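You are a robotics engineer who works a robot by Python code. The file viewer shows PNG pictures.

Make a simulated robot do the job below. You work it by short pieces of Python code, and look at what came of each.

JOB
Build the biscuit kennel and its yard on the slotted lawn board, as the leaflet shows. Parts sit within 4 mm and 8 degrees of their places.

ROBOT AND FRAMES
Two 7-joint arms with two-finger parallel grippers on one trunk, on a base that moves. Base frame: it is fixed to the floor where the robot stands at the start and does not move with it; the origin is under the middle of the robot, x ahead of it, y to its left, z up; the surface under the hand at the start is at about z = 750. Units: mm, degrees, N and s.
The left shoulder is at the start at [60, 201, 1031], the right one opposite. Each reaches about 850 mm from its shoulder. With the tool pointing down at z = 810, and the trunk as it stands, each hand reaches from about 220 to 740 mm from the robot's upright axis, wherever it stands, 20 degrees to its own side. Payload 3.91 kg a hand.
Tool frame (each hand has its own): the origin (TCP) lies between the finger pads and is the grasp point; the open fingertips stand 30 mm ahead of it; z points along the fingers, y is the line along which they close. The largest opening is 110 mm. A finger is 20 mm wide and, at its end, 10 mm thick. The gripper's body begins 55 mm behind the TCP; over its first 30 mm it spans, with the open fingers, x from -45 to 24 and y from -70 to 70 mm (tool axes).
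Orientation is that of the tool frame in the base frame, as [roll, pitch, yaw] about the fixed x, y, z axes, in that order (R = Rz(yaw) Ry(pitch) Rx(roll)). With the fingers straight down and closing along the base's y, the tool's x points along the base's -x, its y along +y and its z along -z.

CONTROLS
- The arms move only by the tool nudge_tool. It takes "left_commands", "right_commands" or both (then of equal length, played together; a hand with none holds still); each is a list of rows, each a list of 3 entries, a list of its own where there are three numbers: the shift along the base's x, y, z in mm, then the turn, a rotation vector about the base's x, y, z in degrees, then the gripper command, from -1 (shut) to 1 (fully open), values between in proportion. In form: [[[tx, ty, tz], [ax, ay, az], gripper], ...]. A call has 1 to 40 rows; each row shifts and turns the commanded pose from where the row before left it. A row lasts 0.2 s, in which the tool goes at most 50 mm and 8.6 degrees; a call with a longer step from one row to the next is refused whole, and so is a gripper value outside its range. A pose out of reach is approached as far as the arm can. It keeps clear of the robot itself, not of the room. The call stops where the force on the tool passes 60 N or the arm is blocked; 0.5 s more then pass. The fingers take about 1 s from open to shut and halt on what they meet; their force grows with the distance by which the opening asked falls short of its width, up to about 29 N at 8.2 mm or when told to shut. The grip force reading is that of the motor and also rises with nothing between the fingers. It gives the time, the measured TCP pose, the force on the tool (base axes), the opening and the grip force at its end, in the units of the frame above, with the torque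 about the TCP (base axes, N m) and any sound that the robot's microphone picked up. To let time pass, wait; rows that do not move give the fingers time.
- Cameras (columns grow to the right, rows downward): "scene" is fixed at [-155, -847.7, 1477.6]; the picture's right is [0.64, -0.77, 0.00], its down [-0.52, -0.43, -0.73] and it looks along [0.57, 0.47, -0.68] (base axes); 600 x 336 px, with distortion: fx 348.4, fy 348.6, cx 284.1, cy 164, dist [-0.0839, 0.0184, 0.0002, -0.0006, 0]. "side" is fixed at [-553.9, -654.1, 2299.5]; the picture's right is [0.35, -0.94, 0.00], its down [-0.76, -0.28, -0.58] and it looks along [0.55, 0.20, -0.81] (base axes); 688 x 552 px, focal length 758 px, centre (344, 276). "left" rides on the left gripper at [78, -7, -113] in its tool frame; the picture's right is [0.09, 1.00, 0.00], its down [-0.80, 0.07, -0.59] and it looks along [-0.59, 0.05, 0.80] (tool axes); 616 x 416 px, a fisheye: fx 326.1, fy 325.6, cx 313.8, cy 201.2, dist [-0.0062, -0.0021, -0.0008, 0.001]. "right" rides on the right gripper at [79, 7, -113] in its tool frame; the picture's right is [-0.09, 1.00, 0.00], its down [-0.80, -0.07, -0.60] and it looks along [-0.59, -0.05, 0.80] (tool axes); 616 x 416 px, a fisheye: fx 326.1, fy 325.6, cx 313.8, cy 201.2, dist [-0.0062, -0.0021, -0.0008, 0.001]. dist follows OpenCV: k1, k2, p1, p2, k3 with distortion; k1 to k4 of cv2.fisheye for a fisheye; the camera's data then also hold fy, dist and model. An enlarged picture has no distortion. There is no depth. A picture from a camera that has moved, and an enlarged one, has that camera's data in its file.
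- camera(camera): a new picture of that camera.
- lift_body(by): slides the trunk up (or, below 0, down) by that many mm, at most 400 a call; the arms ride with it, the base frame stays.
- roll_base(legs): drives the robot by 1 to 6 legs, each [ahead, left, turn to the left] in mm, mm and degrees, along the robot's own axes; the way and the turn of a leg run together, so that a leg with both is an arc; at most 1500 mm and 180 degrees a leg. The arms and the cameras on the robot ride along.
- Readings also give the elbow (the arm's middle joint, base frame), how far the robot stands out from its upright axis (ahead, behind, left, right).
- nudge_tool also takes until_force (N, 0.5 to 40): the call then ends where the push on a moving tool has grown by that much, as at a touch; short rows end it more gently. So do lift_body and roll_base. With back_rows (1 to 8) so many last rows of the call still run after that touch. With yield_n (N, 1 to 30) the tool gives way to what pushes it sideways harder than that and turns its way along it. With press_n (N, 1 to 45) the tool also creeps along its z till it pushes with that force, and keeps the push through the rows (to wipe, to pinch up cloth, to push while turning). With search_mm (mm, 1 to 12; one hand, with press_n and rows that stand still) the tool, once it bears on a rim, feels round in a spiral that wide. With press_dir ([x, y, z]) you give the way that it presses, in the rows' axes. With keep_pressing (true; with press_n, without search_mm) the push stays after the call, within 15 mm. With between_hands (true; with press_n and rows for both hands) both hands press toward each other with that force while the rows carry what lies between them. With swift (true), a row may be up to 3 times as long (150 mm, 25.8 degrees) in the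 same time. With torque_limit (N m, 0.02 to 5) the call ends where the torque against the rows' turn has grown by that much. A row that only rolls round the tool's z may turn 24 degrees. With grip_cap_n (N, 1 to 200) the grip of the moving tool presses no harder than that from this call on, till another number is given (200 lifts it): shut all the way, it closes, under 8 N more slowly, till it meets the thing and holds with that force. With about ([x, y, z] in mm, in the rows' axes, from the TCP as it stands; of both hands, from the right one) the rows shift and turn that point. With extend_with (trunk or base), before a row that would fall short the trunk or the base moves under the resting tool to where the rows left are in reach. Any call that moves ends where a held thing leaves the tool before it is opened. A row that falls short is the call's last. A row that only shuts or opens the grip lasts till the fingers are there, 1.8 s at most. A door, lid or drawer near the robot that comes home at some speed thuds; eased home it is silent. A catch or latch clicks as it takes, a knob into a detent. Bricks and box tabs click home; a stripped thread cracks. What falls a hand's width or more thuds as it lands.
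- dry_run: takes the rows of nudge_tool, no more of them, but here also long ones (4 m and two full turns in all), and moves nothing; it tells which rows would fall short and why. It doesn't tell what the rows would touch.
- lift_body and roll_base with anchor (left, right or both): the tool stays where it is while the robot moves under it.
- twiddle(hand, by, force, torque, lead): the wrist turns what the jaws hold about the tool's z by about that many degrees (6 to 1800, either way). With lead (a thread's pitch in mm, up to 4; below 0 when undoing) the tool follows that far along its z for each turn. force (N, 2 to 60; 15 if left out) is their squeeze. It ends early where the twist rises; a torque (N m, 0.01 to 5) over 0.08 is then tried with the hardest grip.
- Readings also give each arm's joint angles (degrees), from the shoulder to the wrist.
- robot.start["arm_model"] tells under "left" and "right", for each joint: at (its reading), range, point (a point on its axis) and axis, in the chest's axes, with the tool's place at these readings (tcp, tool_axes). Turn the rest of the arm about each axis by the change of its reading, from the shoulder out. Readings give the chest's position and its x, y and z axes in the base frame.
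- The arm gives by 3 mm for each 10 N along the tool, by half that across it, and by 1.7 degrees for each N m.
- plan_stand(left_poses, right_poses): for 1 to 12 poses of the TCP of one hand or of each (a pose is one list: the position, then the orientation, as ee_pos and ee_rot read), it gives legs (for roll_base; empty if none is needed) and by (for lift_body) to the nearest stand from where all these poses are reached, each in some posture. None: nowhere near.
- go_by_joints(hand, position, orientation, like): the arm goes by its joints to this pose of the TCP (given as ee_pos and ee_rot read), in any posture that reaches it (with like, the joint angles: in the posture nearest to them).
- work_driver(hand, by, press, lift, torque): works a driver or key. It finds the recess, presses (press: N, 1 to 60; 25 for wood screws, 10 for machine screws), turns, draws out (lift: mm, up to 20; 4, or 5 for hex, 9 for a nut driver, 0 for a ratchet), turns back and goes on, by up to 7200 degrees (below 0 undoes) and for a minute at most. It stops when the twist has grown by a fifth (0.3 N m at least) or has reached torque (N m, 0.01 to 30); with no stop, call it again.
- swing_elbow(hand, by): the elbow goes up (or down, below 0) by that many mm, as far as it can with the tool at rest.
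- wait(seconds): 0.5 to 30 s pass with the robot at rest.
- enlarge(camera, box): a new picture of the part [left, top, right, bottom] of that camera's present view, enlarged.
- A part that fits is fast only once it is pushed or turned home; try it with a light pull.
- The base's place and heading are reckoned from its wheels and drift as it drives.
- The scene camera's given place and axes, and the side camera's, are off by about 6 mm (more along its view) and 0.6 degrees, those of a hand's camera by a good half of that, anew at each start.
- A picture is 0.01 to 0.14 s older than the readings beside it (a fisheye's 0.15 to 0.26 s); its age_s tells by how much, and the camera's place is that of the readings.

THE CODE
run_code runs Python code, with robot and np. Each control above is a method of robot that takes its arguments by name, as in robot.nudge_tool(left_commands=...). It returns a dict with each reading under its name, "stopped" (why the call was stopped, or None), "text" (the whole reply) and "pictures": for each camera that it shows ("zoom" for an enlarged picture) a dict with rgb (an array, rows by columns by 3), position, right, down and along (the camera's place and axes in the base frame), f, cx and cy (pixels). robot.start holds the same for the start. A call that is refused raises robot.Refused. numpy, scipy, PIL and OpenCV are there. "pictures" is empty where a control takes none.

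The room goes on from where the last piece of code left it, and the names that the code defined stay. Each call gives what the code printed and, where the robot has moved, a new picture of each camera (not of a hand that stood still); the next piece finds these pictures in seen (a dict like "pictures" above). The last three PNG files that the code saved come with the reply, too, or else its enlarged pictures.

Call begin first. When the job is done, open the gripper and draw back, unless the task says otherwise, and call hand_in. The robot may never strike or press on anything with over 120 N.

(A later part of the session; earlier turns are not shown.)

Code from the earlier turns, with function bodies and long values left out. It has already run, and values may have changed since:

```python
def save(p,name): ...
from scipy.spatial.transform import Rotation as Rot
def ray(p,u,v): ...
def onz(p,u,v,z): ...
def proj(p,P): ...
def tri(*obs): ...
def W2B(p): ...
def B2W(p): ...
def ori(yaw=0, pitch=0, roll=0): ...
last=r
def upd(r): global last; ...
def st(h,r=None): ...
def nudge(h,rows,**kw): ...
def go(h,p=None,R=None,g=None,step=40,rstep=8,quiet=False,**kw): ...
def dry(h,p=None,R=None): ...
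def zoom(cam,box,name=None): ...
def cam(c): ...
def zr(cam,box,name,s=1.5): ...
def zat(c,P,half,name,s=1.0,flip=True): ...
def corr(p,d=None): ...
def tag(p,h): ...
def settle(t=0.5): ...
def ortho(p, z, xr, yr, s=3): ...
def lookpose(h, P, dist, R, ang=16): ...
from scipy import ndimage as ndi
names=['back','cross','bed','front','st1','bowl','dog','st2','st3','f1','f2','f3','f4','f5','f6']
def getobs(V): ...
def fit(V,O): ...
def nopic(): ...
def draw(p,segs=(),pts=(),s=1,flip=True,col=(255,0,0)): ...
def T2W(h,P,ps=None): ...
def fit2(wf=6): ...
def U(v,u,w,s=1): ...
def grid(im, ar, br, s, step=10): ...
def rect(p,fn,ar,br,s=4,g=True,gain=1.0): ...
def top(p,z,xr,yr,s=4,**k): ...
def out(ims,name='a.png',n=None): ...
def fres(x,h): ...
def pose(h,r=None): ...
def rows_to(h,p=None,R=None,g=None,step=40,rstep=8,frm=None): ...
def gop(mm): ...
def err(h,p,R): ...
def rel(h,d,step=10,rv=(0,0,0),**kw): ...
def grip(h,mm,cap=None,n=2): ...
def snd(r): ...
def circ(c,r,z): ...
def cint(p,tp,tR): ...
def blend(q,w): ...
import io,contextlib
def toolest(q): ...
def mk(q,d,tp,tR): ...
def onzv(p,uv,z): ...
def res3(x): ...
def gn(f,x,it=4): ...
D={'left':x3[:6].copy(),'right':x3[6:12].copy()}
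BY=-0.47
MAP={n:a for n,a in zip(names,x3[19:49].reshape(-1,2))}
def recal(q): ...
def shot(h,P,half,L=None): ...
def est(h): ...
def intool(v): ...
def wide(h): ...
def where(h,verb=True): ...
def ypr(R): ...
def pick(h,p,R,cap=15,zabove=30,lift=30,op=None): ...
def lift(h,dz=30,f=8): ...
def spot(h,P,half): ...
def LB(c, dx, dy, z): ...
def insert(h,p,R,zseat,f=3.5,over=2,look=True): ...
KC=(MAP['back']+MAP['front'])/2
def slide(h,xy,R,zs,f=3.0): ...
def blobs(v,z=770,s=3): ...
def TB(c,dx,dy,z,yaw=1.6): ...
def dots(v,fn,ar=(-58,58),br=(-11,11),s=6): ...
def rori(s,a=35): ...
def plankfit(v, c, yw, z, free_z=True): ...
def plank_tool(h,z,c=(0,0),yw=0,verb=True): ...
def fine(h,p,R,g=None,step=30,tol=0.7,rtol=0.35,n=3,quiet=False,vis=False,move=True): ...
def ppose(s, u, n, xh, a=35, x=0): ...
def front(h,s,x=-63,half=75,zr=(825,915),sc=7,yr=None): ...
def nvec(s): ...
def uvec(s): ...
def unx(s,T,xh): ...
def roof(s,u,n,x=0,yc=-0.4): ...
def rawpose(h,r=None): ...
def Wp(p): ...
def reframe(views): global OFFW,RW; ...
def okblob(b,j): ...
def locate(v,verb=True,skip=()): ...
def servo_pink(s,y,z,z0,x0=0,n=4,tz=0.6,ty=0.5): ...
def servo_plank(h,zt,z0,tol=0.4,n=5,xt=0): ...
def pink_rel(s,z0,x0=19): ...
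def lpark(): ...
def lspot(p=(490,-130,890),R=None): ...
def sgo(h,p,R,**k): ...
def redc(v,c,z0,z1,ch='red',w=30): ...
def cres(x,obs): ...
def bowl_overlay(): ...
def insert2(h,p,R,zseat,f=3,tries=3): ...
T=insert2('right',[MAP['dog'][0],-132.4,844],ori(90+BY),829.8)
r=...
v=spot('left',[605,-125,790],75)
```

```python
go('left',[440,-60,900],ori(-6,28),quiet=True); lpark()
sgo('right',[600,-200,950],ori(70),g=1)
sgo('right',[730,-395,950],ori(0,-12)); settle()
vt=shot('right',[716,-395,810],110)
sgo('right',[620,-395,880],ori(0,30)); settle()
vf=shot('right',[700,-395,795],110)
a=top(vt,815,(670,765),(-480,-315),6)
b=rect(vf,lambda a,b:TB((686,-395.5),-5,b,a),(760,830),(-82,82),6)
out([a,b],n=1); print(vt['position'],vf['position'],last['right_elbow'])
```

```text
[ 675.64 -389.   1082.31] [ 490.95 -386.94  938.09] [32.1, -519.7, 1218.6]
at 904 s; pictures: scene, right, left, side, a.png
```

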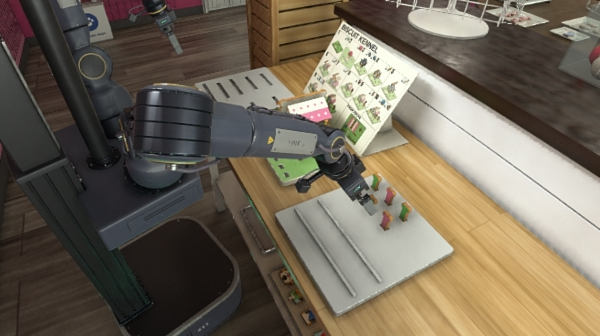

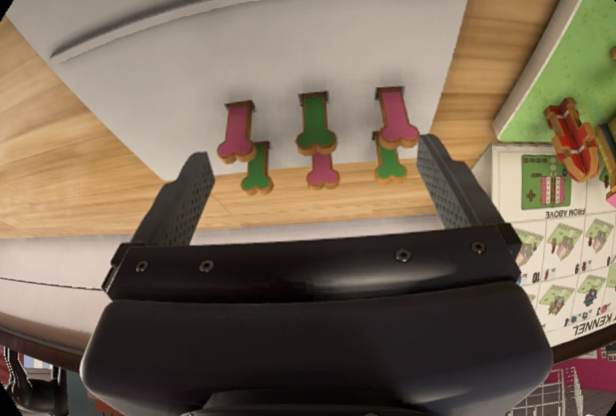

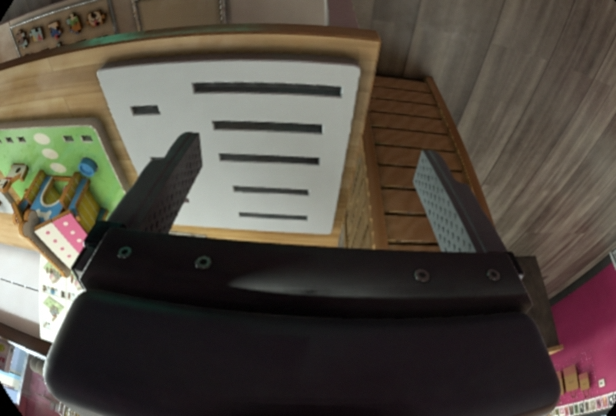

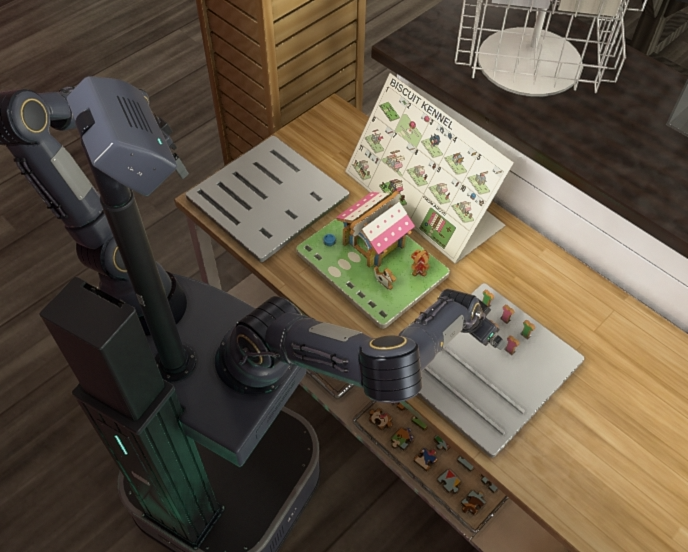

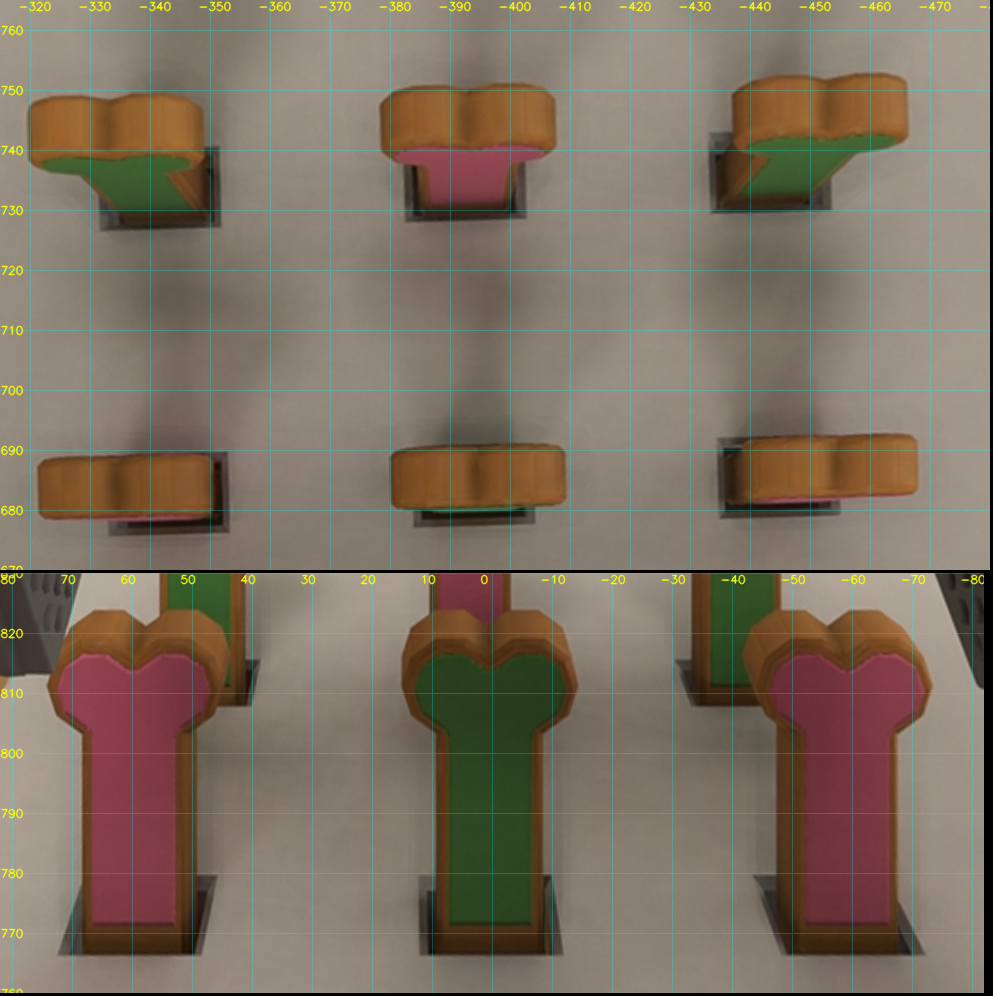

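```python
BN={'pA':(684,-335.2),'gA':(685.7,-394.6),'pB':(687.3,-454),'gB':(743.8,-333.7),'pC':(745.5,-393),'gC':(747.2,-452.5)}
ZV=815.5
def bone_pick(k,tilt):
    R=ori(91.6,tilt); F=np.array([*BN[k],802.0]); p=F-R@[0,0,30]
    sgo('right',p+[0,0,90],R,g=gop(36))
    fine('right',p+[0,0,40],R,n=1,quiet=True,step=15)
    v=shot('right',[*BN[k],812],55)
    a=rect(v,lambda a,b:TB(BN[k],a,b,ZV),(-14,14),(-22,22),9)
    return p,R,a
def bone_grip(k,p,R):
    Tg=pick('right',p,R,cap=12,zabove=22)
    if Tg is None: raise Exception('touch')
    r=lift('right',22)
    if r['stopped']: raise Exception('lift')
    # bone frame expressed in the tool: origin at the V notch as measured in the tray
    o=Tg[1].T@(np.array([*BN[k],ZV])-Tg[0]); o[1]=0
    Rw=Tg[1].T@Rot.from_euler('z',1.6,degrees=True).as_matrix()
    return o,Rw
def bone_inhand(o,Rw):
    v=intool(shot('right',T2W('right',o),55))
    return rect(v,lambda a,b:(o+np.outer(a,Rw[:,0])+np.outer(b,Rw[:,1])).T,(-14,14),(-22,22),9)
p,R,a=bone_pick('pA',0); out([a])
```

```text
at 910 s; pictures: scene, right, side, a.png
```

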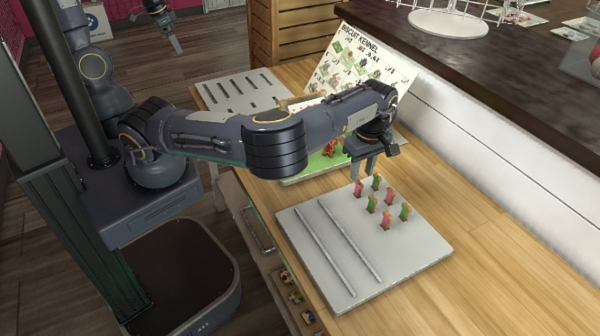

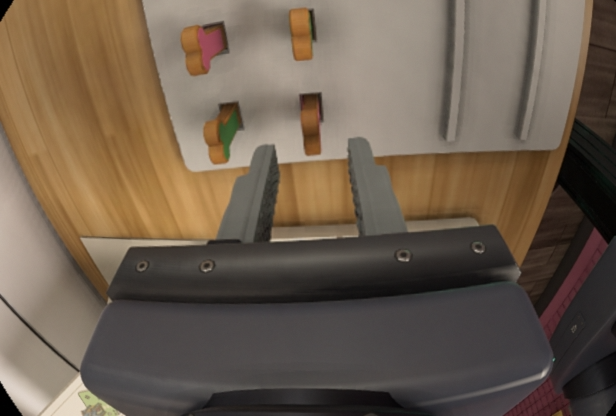

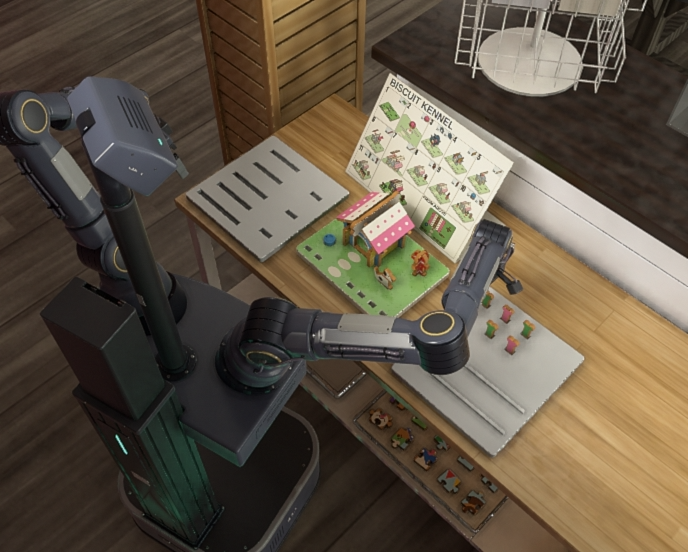

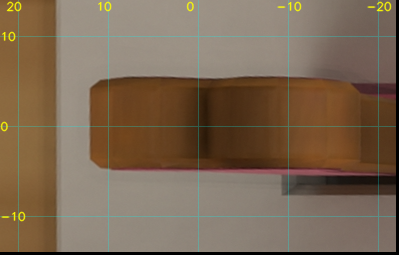

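```python
def vnotch(v,fn):
    im=rect(v,fn,(-2.5,2.5),(-4,4),10,g=False).astype(float).sum(2).mean(0)
    im=ndi.gaussian_filter1d(im,3); return 4-(im.argmin()+.5)/10
def bone_inhand(o,Rw):
    v=intool(shot('right',T2W('right',o),55)); fn=lambda a,b:(o+np.outer(a,Rw[:,0])+np.outer(b,Rw[:,1])).T
    d=vnotch(v,fn); print('notch offset in hand %.2f'%d)
    return rect(v,fn,(-14,14),(-22,22),9),d
o,Rw=bone_grip('pA',p,R)
a,d=bone_inhand(o,Rw); oh=o+d*Rw[:,1]; print(o,oh)
def bone_carry(slot,tilt,oh):
    R=ori(90+BY,tilt); P=np.array([*MAP[slot],ZV+3])-R@oh   # seat pose
    p0=pose('right')[0]
    sgo('right',[p0[0],p0[1],935],pose('right')[1],step=20)
    sgo('right',[505,-290,940],R,step=30)
    sgo('right',[505,P[1],940],R,step=30)
    sgo('right',[535,P[1],905],R,step=15)
    T=fine('right',P+[0,0,22],R,vis=True,step=12,tol=0.6,n=2)
    return P,R
SKIP={'bed','front','back','cross','bowl','dog','f1'}
P,R=bone_carry('f1',0,oh)
v=spot('right',[*MAP['f1'],780],75)
b,d2=bone_inhand(o,Rw)
out([a,b,draw(v)])
```

```text
right at [ 685.17 -335.67  833.14] ypr [91.74  0.05  0.01] err [ 1.17 -0.47  1.14] tries 2 open 35.9
right p [ 686.12 -334.91  834.  ] yaw 91.7 pitch -0.0 roll 0.1 F [ 0.22 -0.22  0.1 ] T [ 3. -1. -2.] open 9.4 gf 17.0 stop None
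gripped at [ 685.14 -335.48  833.03] [91.75  0.04  0.1 ] mean F [ 0.06 -0.25 -0.19]
right p [ 686.16 -335.    855.5 ] yaw 91.7 pitch -0.0 roll 0.1 F [-0.54 -0.49  0.  ] T [4. 1. 3.] open 9.4 gf 17.0 stop None
mean F [-0.14 -0.21  0.36]
notch offset in hand -0.35
[-0.3   0.   17.53] [ 0.05  0.   17.53]
right at [545.7   84.88 857.06] ypr [89.17 -0.14  0.22] err [ 0.42 -0.08 -0.97] tries 2 open 9.4
locate 1 corr [1.25 0.06 0.01] rms 0.01
notch offset in hand -0.25
at 933 s; pictures: scene, right, side, a.png
```

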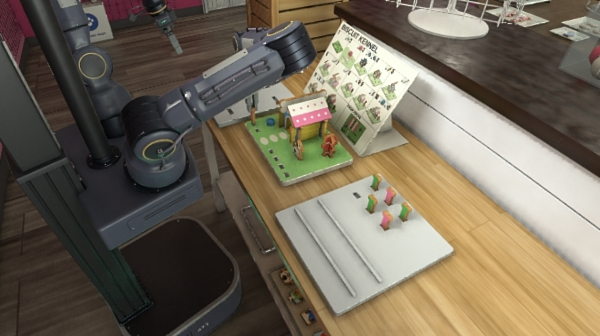

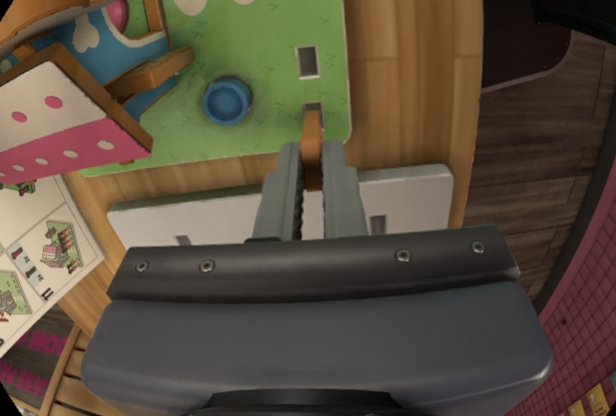

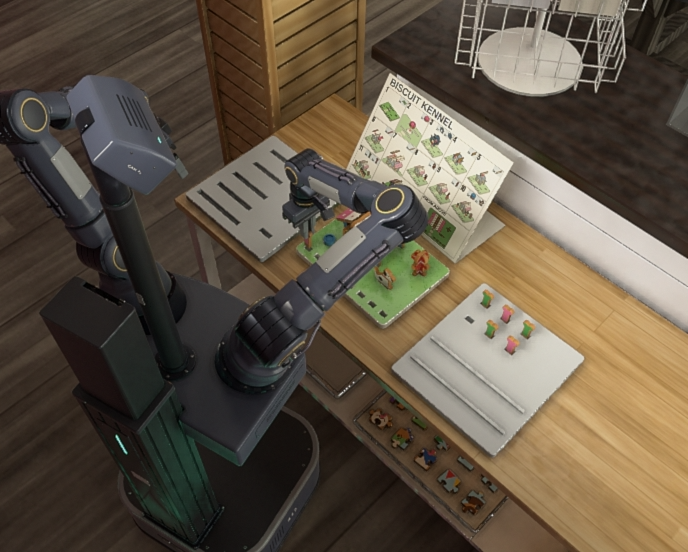

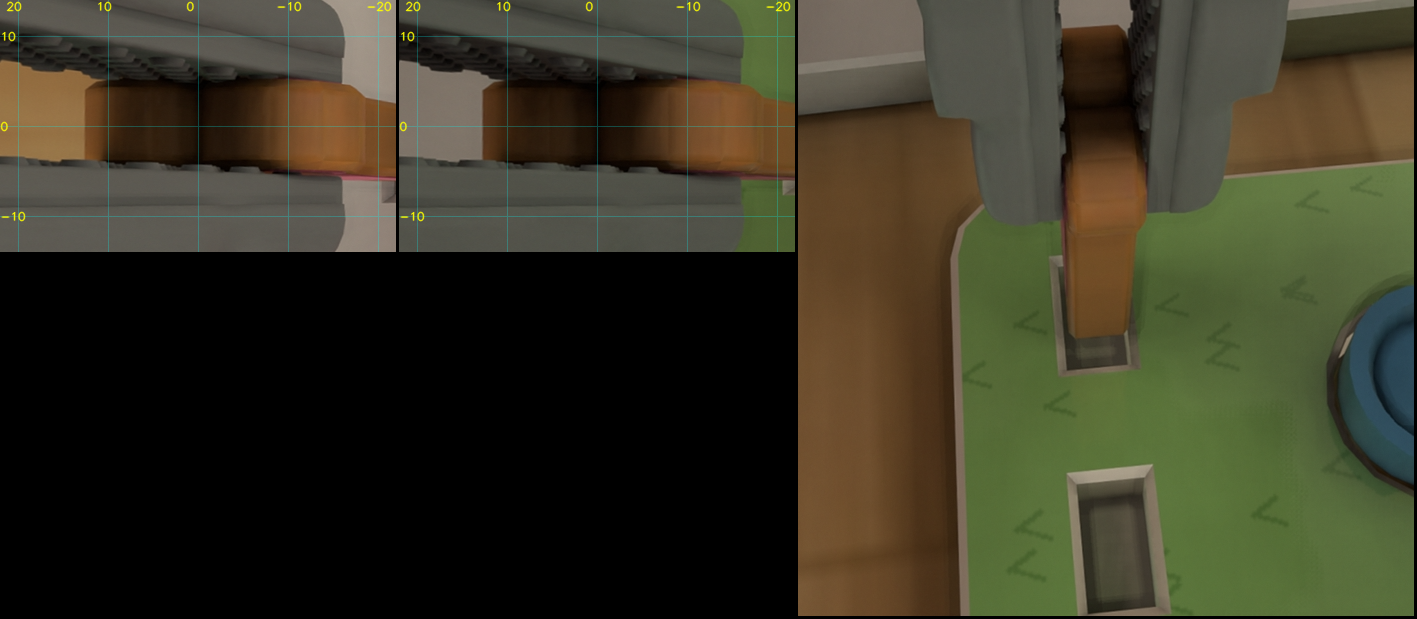

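```python
T=insert2('right',P+[0,0,15],R,P[2])
def bone_release(slot,R):
    grip('right',26,n=4); r=rel('right',R@[0,0,-32],step=6,until_force=3)
    v=spot('right',[*MAP[slot],805],60)
    fn=lambda a,b:LB(MAP[slot],a,b,ZV+3.2)
    print('notch at %.2f'%vnotch(v,fn))
    return rect(v,fn,(-14,14),(-22,22),9),v
if T[0][2]-P[2]<2:
    a,v=bone_release('f1',R); out([a,draw(v)])
```

```text
right at [545.36  84.57 850.21] ypr [89.55 -0.13  0.07] err [ 0.08 -0.39 -0.82] tries 3 open 9.4
STOPPED: stopped in row 9 (right hand): the force on the tool changed by as much as was asked; the commanded pose now lies on the row's line, as far along as the tool got
dxy [ 0.54 -1.18] above seat 0.9 F [-0.39  0.21 -0.5 ]
locate 1 corr [ 0.96 -0.56 -0.02] rms 0.02
notch at -0.85
at 944 s; pictures: scene, right, side, a.png
```

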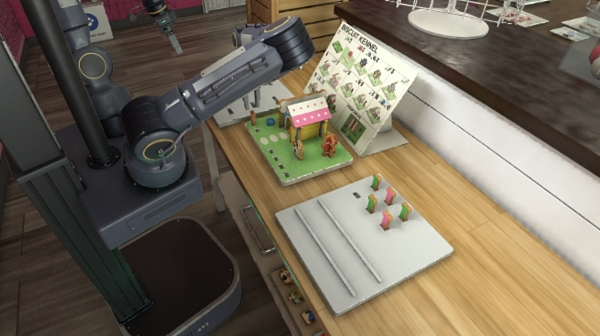

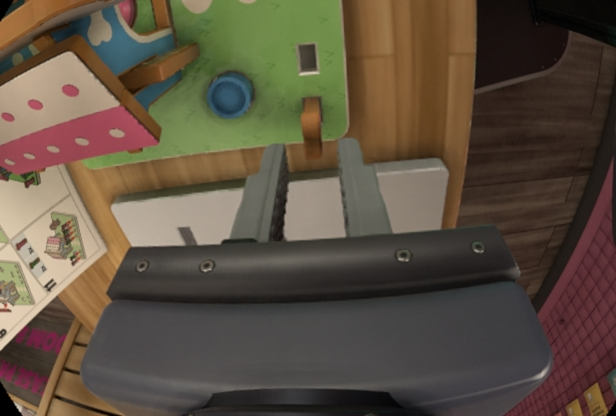

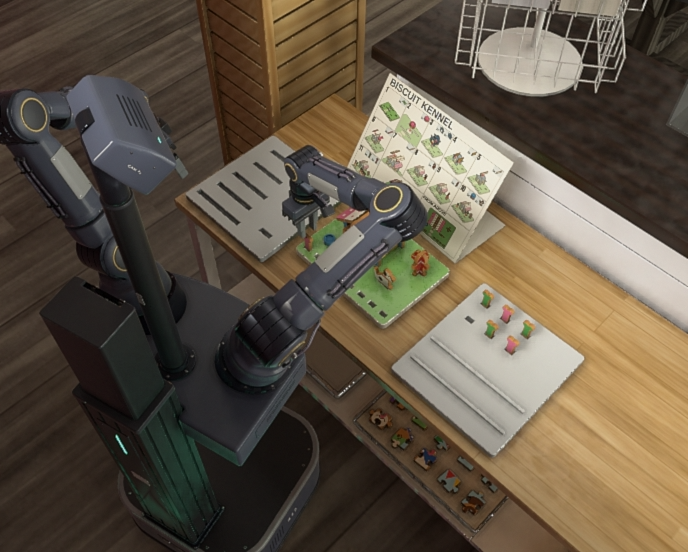

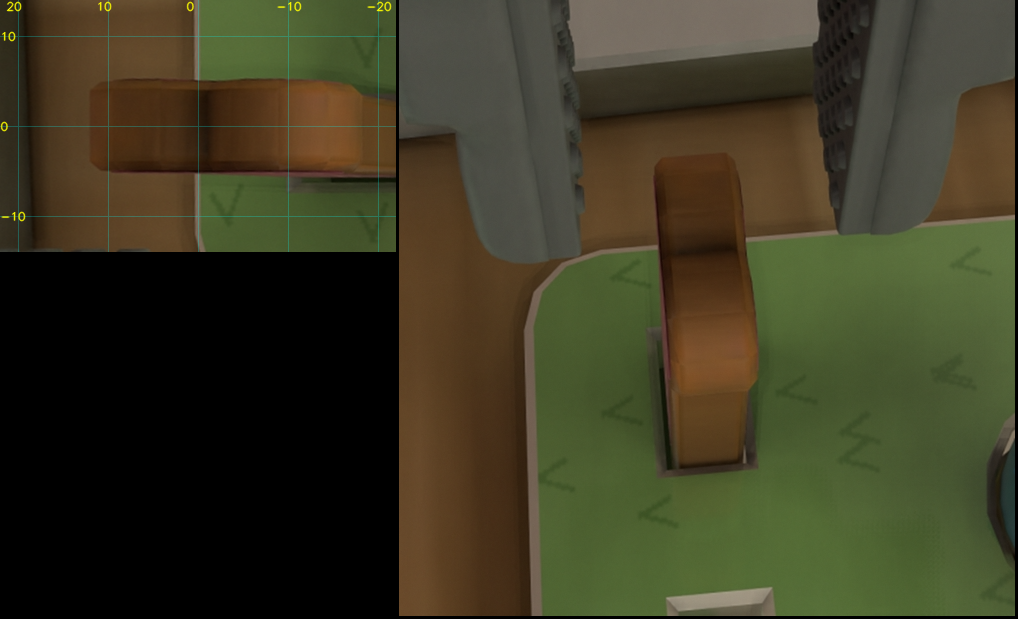

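```python
def bone_seen(v,k):
    im=rect(v,lambda a,b:TB(BN[k],a,b,ZV),(-14,14),(-9,9),4,g=False).astype(float)
    m=((im[...,0]>1.45*im[...,1])&(im[...,1]>1.3*im[...,2])).mean(1)>0.7
    i=np.nonzero(m)[0]
    if len(i)<30: return None
    return 14-(i.min()+i.max()+1)/8,(np.ptp(i)+1)/4
def bone_job(k,slot,tilt):
    global SKIP
    p0,Rc=pose('right')
    if p0[1]>-280:
        sgo('right',[525,p0[1],915],Rc,step=20); sgo('right',[505,p0[1],940],Rc,step=20); sgo('right',[505,-290,940],ori(91.6,tilt),step=35)
    R=ori(91.6,tilt); p=np.array([*BN[k],802.0])-R@[0,0,30]
    sgo('right',p+[0,0,95],R,g=gop(36)); fine('right',p+[0,0,40],R,n=1,quiet=True,step=15)
    v=shot('right',[*BN[k],812],55); fn=lambda a,b:TB(BN[k],a,b,ZV)
    a=rect(v,fn,(-14,14),(-22,22),7); q=bone_seen(v,k); dn=vnotch(v,fn); print('seen',q,'notch',dn)
    if q is None or abs(q[0])>2.5 or not 8<q[1]<13 or abs(dn)>2.5:
        out([a,draw(v)]); raise Exception('bone not as expected')
    o,Rw=bone_grip(k,p,R); b,d=bone_inhand(o,Rw); oh=o+(d+0.3)*Rw[:,1]
    if abs(d)>2.8: out([a,b]); raise Exception('odd seat in hand')
    SKIP=SKIP|{slot}
    P,R=bone_carry(slot,tilt,oh)
    T=insert2('right',P+[0,0,15],R,P[2])
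    if T[0][2]-P[2]>2:
        out([a,b,draw(spot('right',[*MAP[slot],780],75))]); raise Exception('not seated')
    c,v=bone_release(slot,R)
    return [a,b,c]
out(bone_job('gA','f2',-10))
```

```text
seen (np.float64(1.375), np.float64(9.75)) notch -0.6500000000000004
right at [ 685.73 -389.19  831.7 ] ypr [ 91.66 -10.16  -0.14] err [0.18 0.2  0.15] tries 1 open 35.8
right p [ 686.47 -388.35  831.6 ] yaw 91.6 pitch -9.9 roll -0.3 F [-0.62  0.36 -0.1 ] T [ 0.  4. -1.] open 9.5 gf 17.7 stop None
gripped at [ 685.8  -389.33  831.43] [91.62 -9.92 -0.32] mean F [0.21 0.06 0.36]
right p [ 686.03 -388.35  854.4 ] yaw 91.6 pitch -9.9 roll -0.3 F [-0.4   0.58  0.5 ] T [-1.  0. -1.] open 9.6 gf 11.4 stop None
mean F [0.14 0.17 0.05]
notch offset in hand -1.05
right at [544.78  52.79 856.56] ypr [ 89.7  -10.35  -0.31] err [-0.3  -0.17  0.14] tries 2 open 9.6
right at [544.8   52.98 849.83] ypr [89.74 -9.79  0.05] err [-0.28  0.02  0.42] tries 3 open 9.6
STOPPED: stopped in row 9 (right hand): the force on the tool changed by as much as was asked; the commanded pose now lies on the row's line, as far along as the tool got
dxy [-0.52 -0.47] above seat 0.8 F [0.03 0.48 0.87]
locate 3 corr [ 1.13  0.29 -0.16] rms 0.06
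notch at -0.25
at 986 s; pictures: scene, right, side, a.png
```

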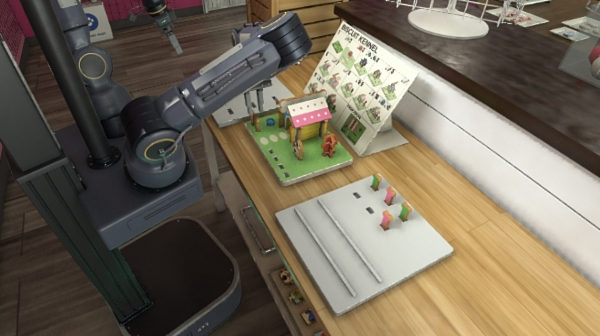

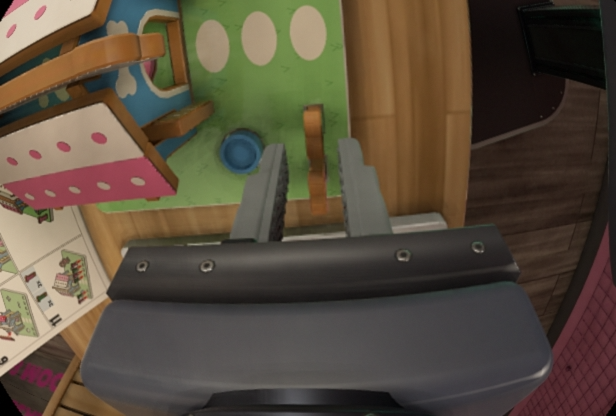

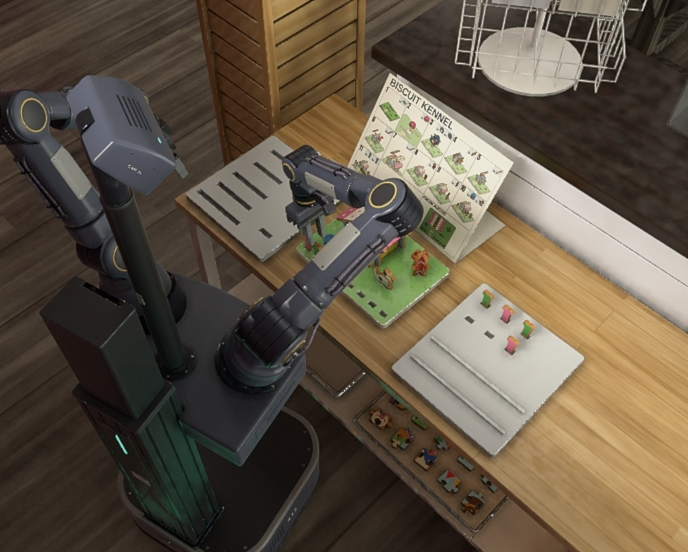

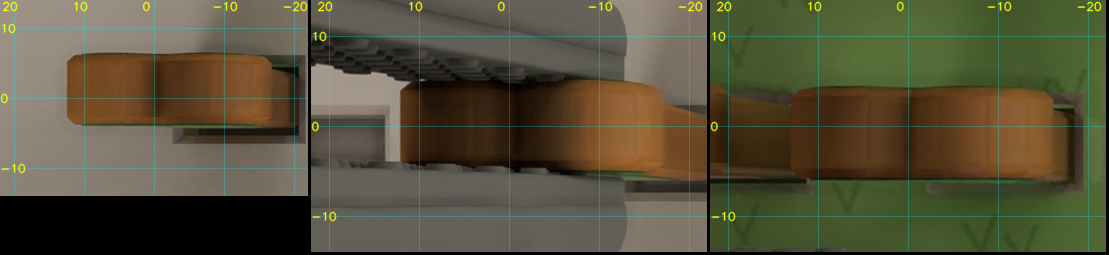

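```python
out(bone_job('gB','f3',15))
```

```text
seen (np.float64(0.625), np.float64(9.75)) notch -0.34999999999999964
right at [ 744.16 -341.56  831.13] ypr [91.59 14.87  0.1 ] err [ 0.15 -0.1   0.16] tries 1 open 35.8
right p [ 745.2  -341.92  831.4 ] yaw 91.6 pitch 14.8 roll 0.1 F [-0.18 -0.09 -0.3 ] T [4. 2. 0.] open 9.5 gf 17.6 stop None
gripped at [ 744.14 -342.02  831.42] [91.6  14.79  0.09] mean F [ 0.02 -0.08  0.07]
right p [ 743.19 -341.46  854.  ] yaw 91.6 pitch 14.8 roll -0.0 F [ 0.4  -0.81  0.2 ] T [ 2. -2. -1.] open 9.5 gf 17.6 stop None
mean F [-0.08 -0.08  0.02]
notch offset in hand 0.15
right at [544.54 -80.44 856.63] ypr [89.63 14.99  0.14] err [ 0.44 -0.58  0.24] tries 1 open 9.5
right at [544.07 -79.63 849.15] ypr [89.59 15.03  0.08] err [-0.03  0.23 -0.23] tries 2 open 9.5
STOPPED: stopped in row 5 (right hand): the force on the tool changed by as much as was asked; the commanded pose now lies on the row's line, as far along as the tool got
dxy [0.35 0.8 ] above seat 9.8 F [ 0.13 -0.07  0.1 ]
STOPPED: stopped in row 7 (right hand): the force on the tool changed by as much as was asked; the commanded pose now lies on the row's line, as far along as the tool got
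dxy [-0.97  0.42] above seat -0.4 F [0.69 0.34 1.05]
locate 2 corr [ 0.96 -1.17 -0.31] rms 0.08
notch at 0.35
at 1029 s; pictures: scene, right, side, a.png
```

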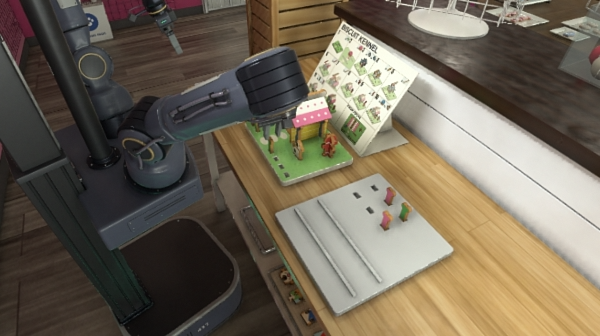

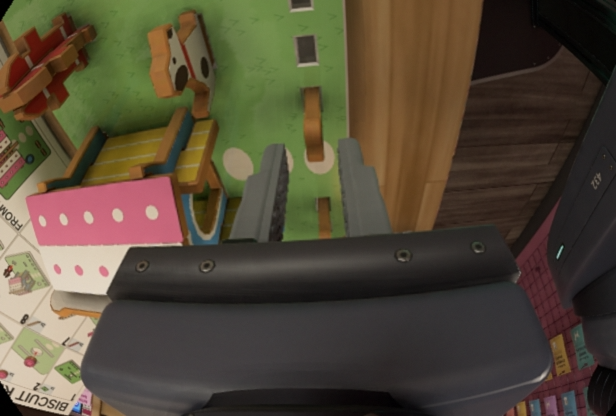

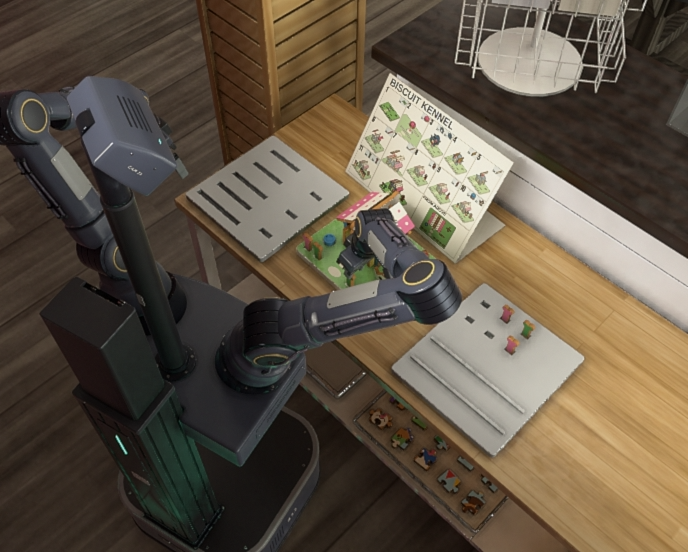

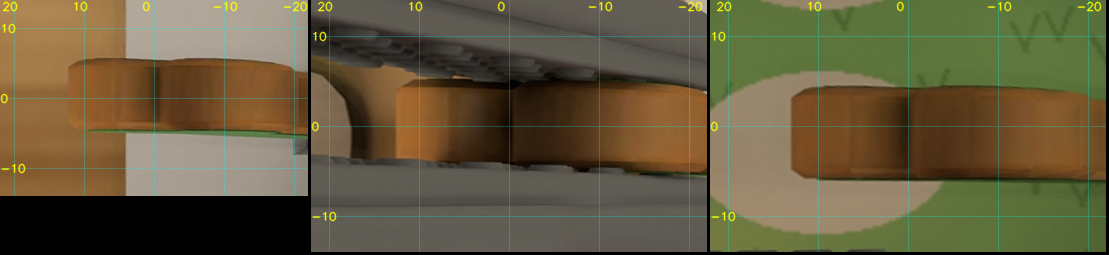

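```python
i1=bone_job('pB','f4',8); i2=bone_job('gC','f5',0); out(i1+i2,n=3)
```

```text
seen (np.float64(0.0), np.float64(10.0)) notch -0.5499999999999998
right at [ 687.67 -458.53  831.79] ypr [91.83  8.06 -0.09] err [ 0.25 -0.36  0.08] tries 2 open 35.5
right p [ 688.52 -457.24  833.3 ] yaw 91.3 pitch 8.3 roll 0.1 F [-0.26  1.21  0.5 ] T [ 4. -0. -3.] open 9.8 gf 11.2 stop None
gripped at [ 687.81 -458.29  832.69] [91.39  8.21  0.08] mean F [ 0.25 -0.09  0.8 ]
right p [ 687.59 -456.92  853.7 ] yaw 91.4 pitch 8.2 roll 0.2 F [ 1.17  0.57 -0.2 ] T [-2.  4. -1.] open 9.8 gf 11.4 stop None
mean F [ 0.12 -0.25 -0.24]
notch offset in hand -0.25
right at [ 544.82 -113.58  858.68] ypr [89.63  8.02 -0.14] err [ 0.98 -0.28  0.97] tries 2 open 9.8
right at [ 543.63 -113.11  850.53] ypr [89.41  7.88 -0.14] err [-0.21  0.2  -0.18] tries 3 open 9.8
STOPPED: stopped in row 9 (right hand): the force on the tool changed by as much as was asked; the commanded pose now lies on the row's line, as far along as the tool got
dxy [0.18 0.55] above seat 1.3 F [-0.04 -0.03 -0.06]
locate 2 corr [ 1.15 -0.54  0.04] rms 0.02
notch at -0.45
seen (np.float64(0.375), np.float64(9.75)) notch -0.75
right at [ 747.36 -452.17  832.25] ypr [91.47  0.01  0.1 ] err [0.16 0.33 0.25] tries 2 open 35.7
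right p [ 749.15 -451.78  832.7 ] yaw 91.5 pitch -0.1 roll 0.2 F [0.18 0.76 0.5 ] T [-5.  1. -4.] open 9.8 gf 17.1 stop None
gripped at [ 747.93 -452.53  833.02] [91.52 -0.04  0.21] mean F [-0.09 -0.28  0.65]
right p [ 748.03 -452.45  853.4 ] yaw 91.5 pitch -0.0 roll 0.2 F [-0.05 -0.13  0.1 ] T [-2. -1.  3.] open 9.8 gf 17.0 stop None
mean F [-0.4  -0.04  0.1 ]
notch offset in hand -1.75
right at [ 544.34 -145.78  858.62] ypr [89.78 -0.   -0.21] err [ 0.77 -0.2   0.6 ] tries 2 open 9.8
right at [ 543.62 -145.94  850.58] ypr [89.55 -0.06  0.2 ] err [ 0.05 -0.35 -0.44] tries 1 open 9.8
STOPPED: stopped in row 9 (right hand): the force on the tool changed by as much as was asked; the commanded pose now lies on the row's line, as far along as the tool got
dxy [-0.55  0.22] above seat 1.5 F [ 0.49 -1.2  -0.7 ]
locate 1 corr [ 1.19 -1.12 -0.04] rms 0.02
notch at 0.05
at 1110 s; pictures: scene, right, side, a.png
```

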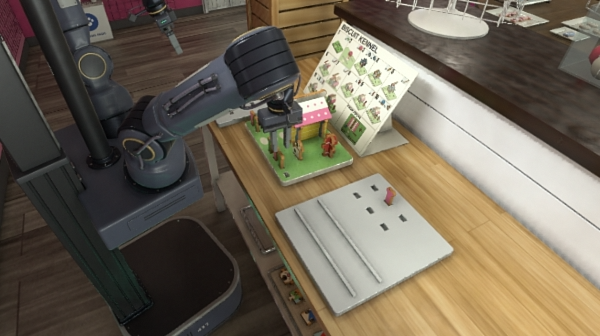

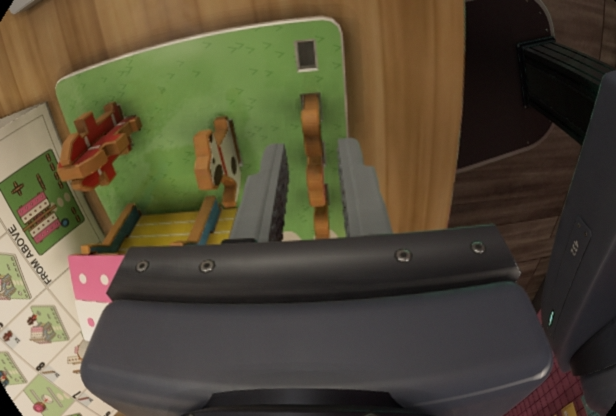

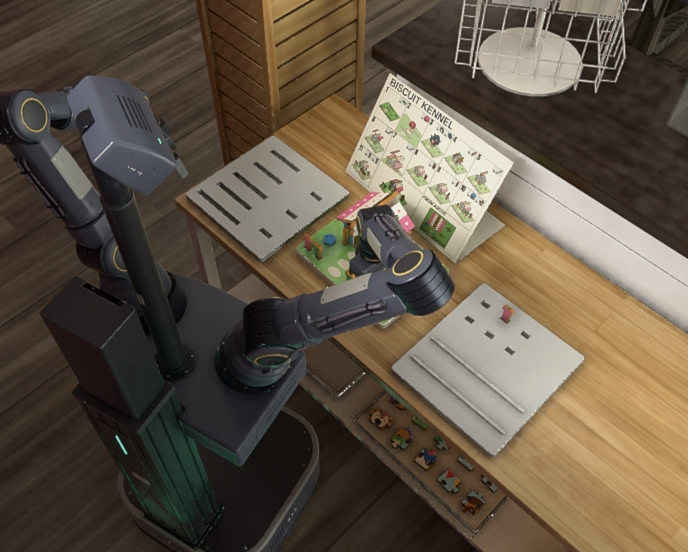

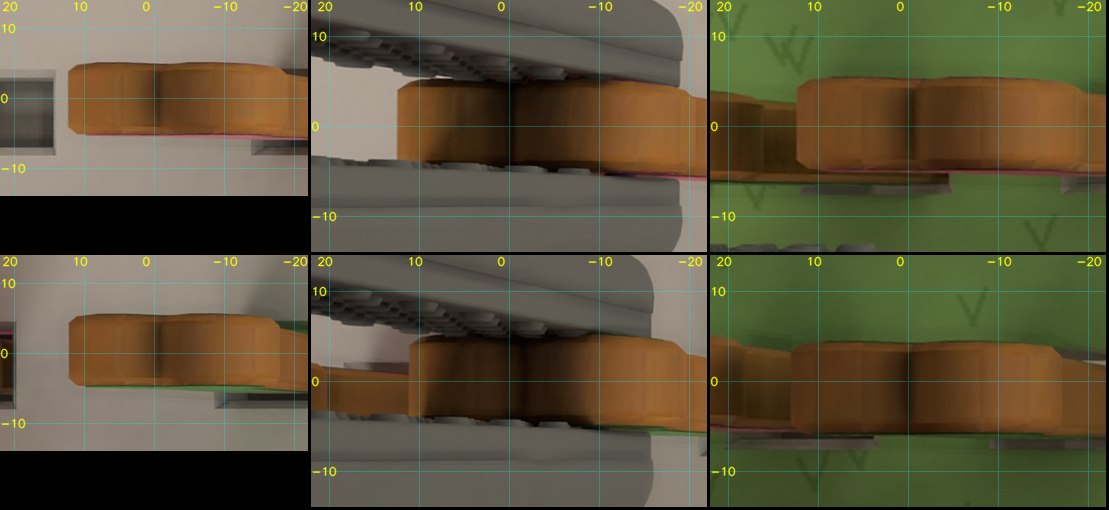

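```python
_loc=locate
def locate(v,verb=True):
    b=io.StringIO()
    with contextlib.redirect_stdout(b): w=_loc(v,verb)
    if w is v and v['hand']=='right':
        return mk(v,D['right'],v['T'][0]+[1.1,-0.8,0],v['T'][1])
    print(b.getvalue(),end=''); return w
out(bone_job('pC','f6',0))
```

```text
seen (np.float64(0.0), np.float64(10.0)) notch 0.1499999999999999
right at [ 744.19 -392.51  831.28] ypr [91.54 -0.17  0.12] err [-1.31  0.49 -0.72] tries 2 open 35.5
right p [ 746.24 -392.46  831.6 ] yaw 91.4 pitch 0.1 roll 0.1 F [ 0.31 -0.85  1.9 ] T [3. 1. 1.] open 9.9 gf 11.6 stop None
gripped at [ 745.41 -392.72  832.2 ] [91.44  0.14  0.05] mean F [-0.5   0.07  0.32]
right p [ 745.54 -390.58  853.3 ] yaw 91.4 pitch 0.1 roll 0.1 F [-0.81 -0.17  0.1 ] T [ 2. -1. -2.] open 9.9 gf 11.6 stop None
mean F [-0.11  0.22 -0.38]
notch offset in hand -0.55
right at [ 543.52 -183.6   857.4 ] ypr [89.4  -0.01  0.05] err [0.24 0.84 0.2 ] tries 2 open 9.9
right at [ 543.64 -183.88  850.8 ] ypr [89.71  0.14 -0.06] err [0.36 0.55 0.61] tries 3 open 9.9
STOPPED: stopped in row 9 (right hand): the force on the tool changed by as much as was asked; the commanded pose now lies on the row's line, as far along as the tool got
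dxy [ 0.06 -0.92] above seat 0.7 F [-0.27 -0.01 -0.07]
notch at -0.15
at 1151 s; pictures: scene, right, side, a.png
```

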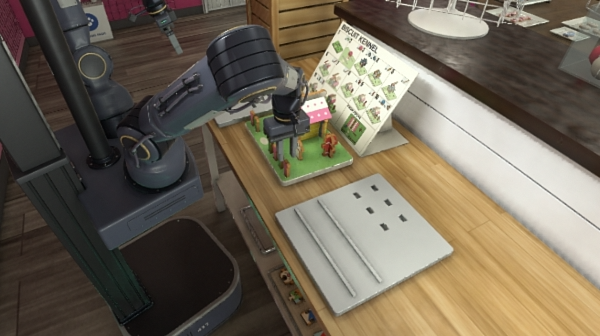

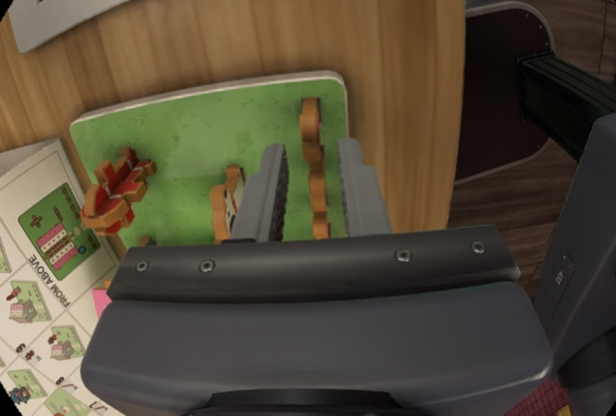

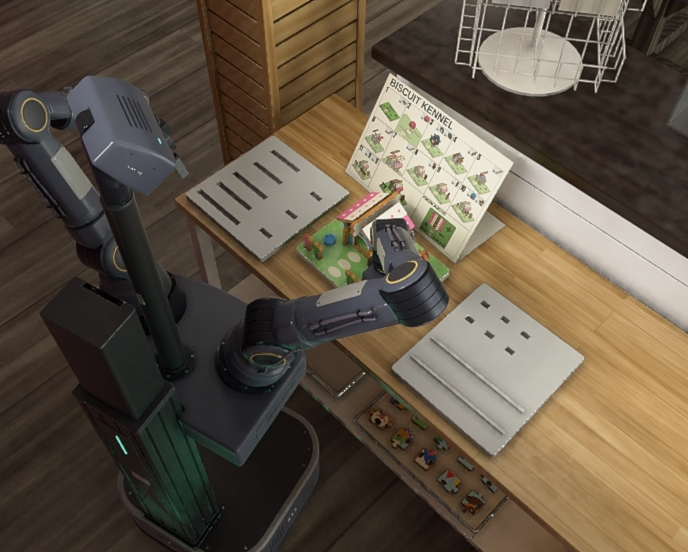

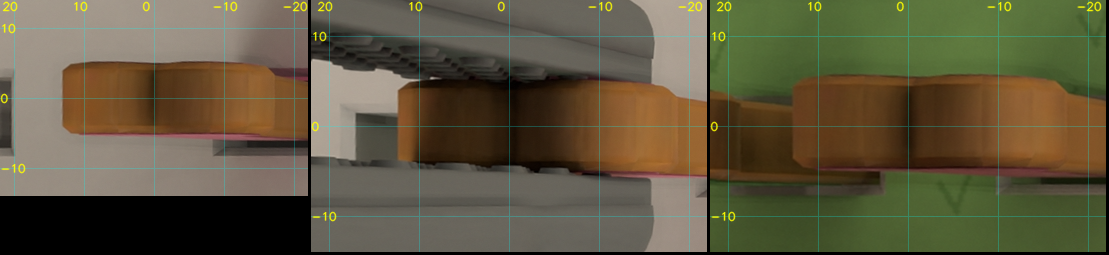

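```python
locate=_loc; SKIP=set(names)-{'st1','st2','st3'}
p0,Rc=pose('right'); sgo('right',[530,p0[1],950],Rc,step=20,g=1)
sgo('right',[560,-120,1030],ori(30,-5))
sgo('right',[690,-40,1060],ori(0,-14)); vtop=spot('right',[645,-45,800],135)
sgo('right',[560,-170,1010],ori(32,15)); vob=spot('right',[640,-45,810],140)
sgo('right',[450,-50,930],ori(0,32)); vfr=spot('right',[620,-45,815],165)
out([draw(vtop,s=1.4),draw(vob,s=1.4)],'a.png')
out([rect(vfr,lambda a,b:LB(MAP['f3'],-5,b,a),(760,840),(-135,175),4,gain=1.15),rect(vfr,lambda a,b:LB(KC,-63,b,a),(760,920),(-190,120),4,gain=1.15)],'b.png',n=1)
for s in(1,-1):
    for nm,u in(('pink',18),('white',54)):
        fn=lambda a,b:(roof(s,u,9.3)+np.outer(a,roof(s,0,0,1)-roof(s,0,0))+np.outer(b,uvec(s))).T
        dd=dots(vtop,fn); k=np.round(dd[:,0]/24)
        print(s,nm,len(dd),'dx %.1f du %.1f skew %.2f deg'%((dd[:,0]-24*k).mean(),dd[:,1].mean(),np.degrees(np.polyfit(dd[:,0],dd[:,1],1)[0])))
```

```text
locate 1 corr [ 0.55 -0.25 -0.03] rms 0.01
locate 2 corr [ 0.24 -0.88 -0.19] rms 0.05
locate 2 corr [-0.39  0.12 -0.21] rms 0.07
1 pink 5 dx 0.4 du -1.2 skew -0.87 deg
1 white 5 dx 0.6 du -1.1 skew -0.80 deg
-1 pink 5 dx -1.2 du 0.8 skew 0.75 deg
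-1 white 5 dx -0.2 du 0.8 skew 0.73 deg
at 1161 s; pictures: scene, right, side, a.png, b.png
```

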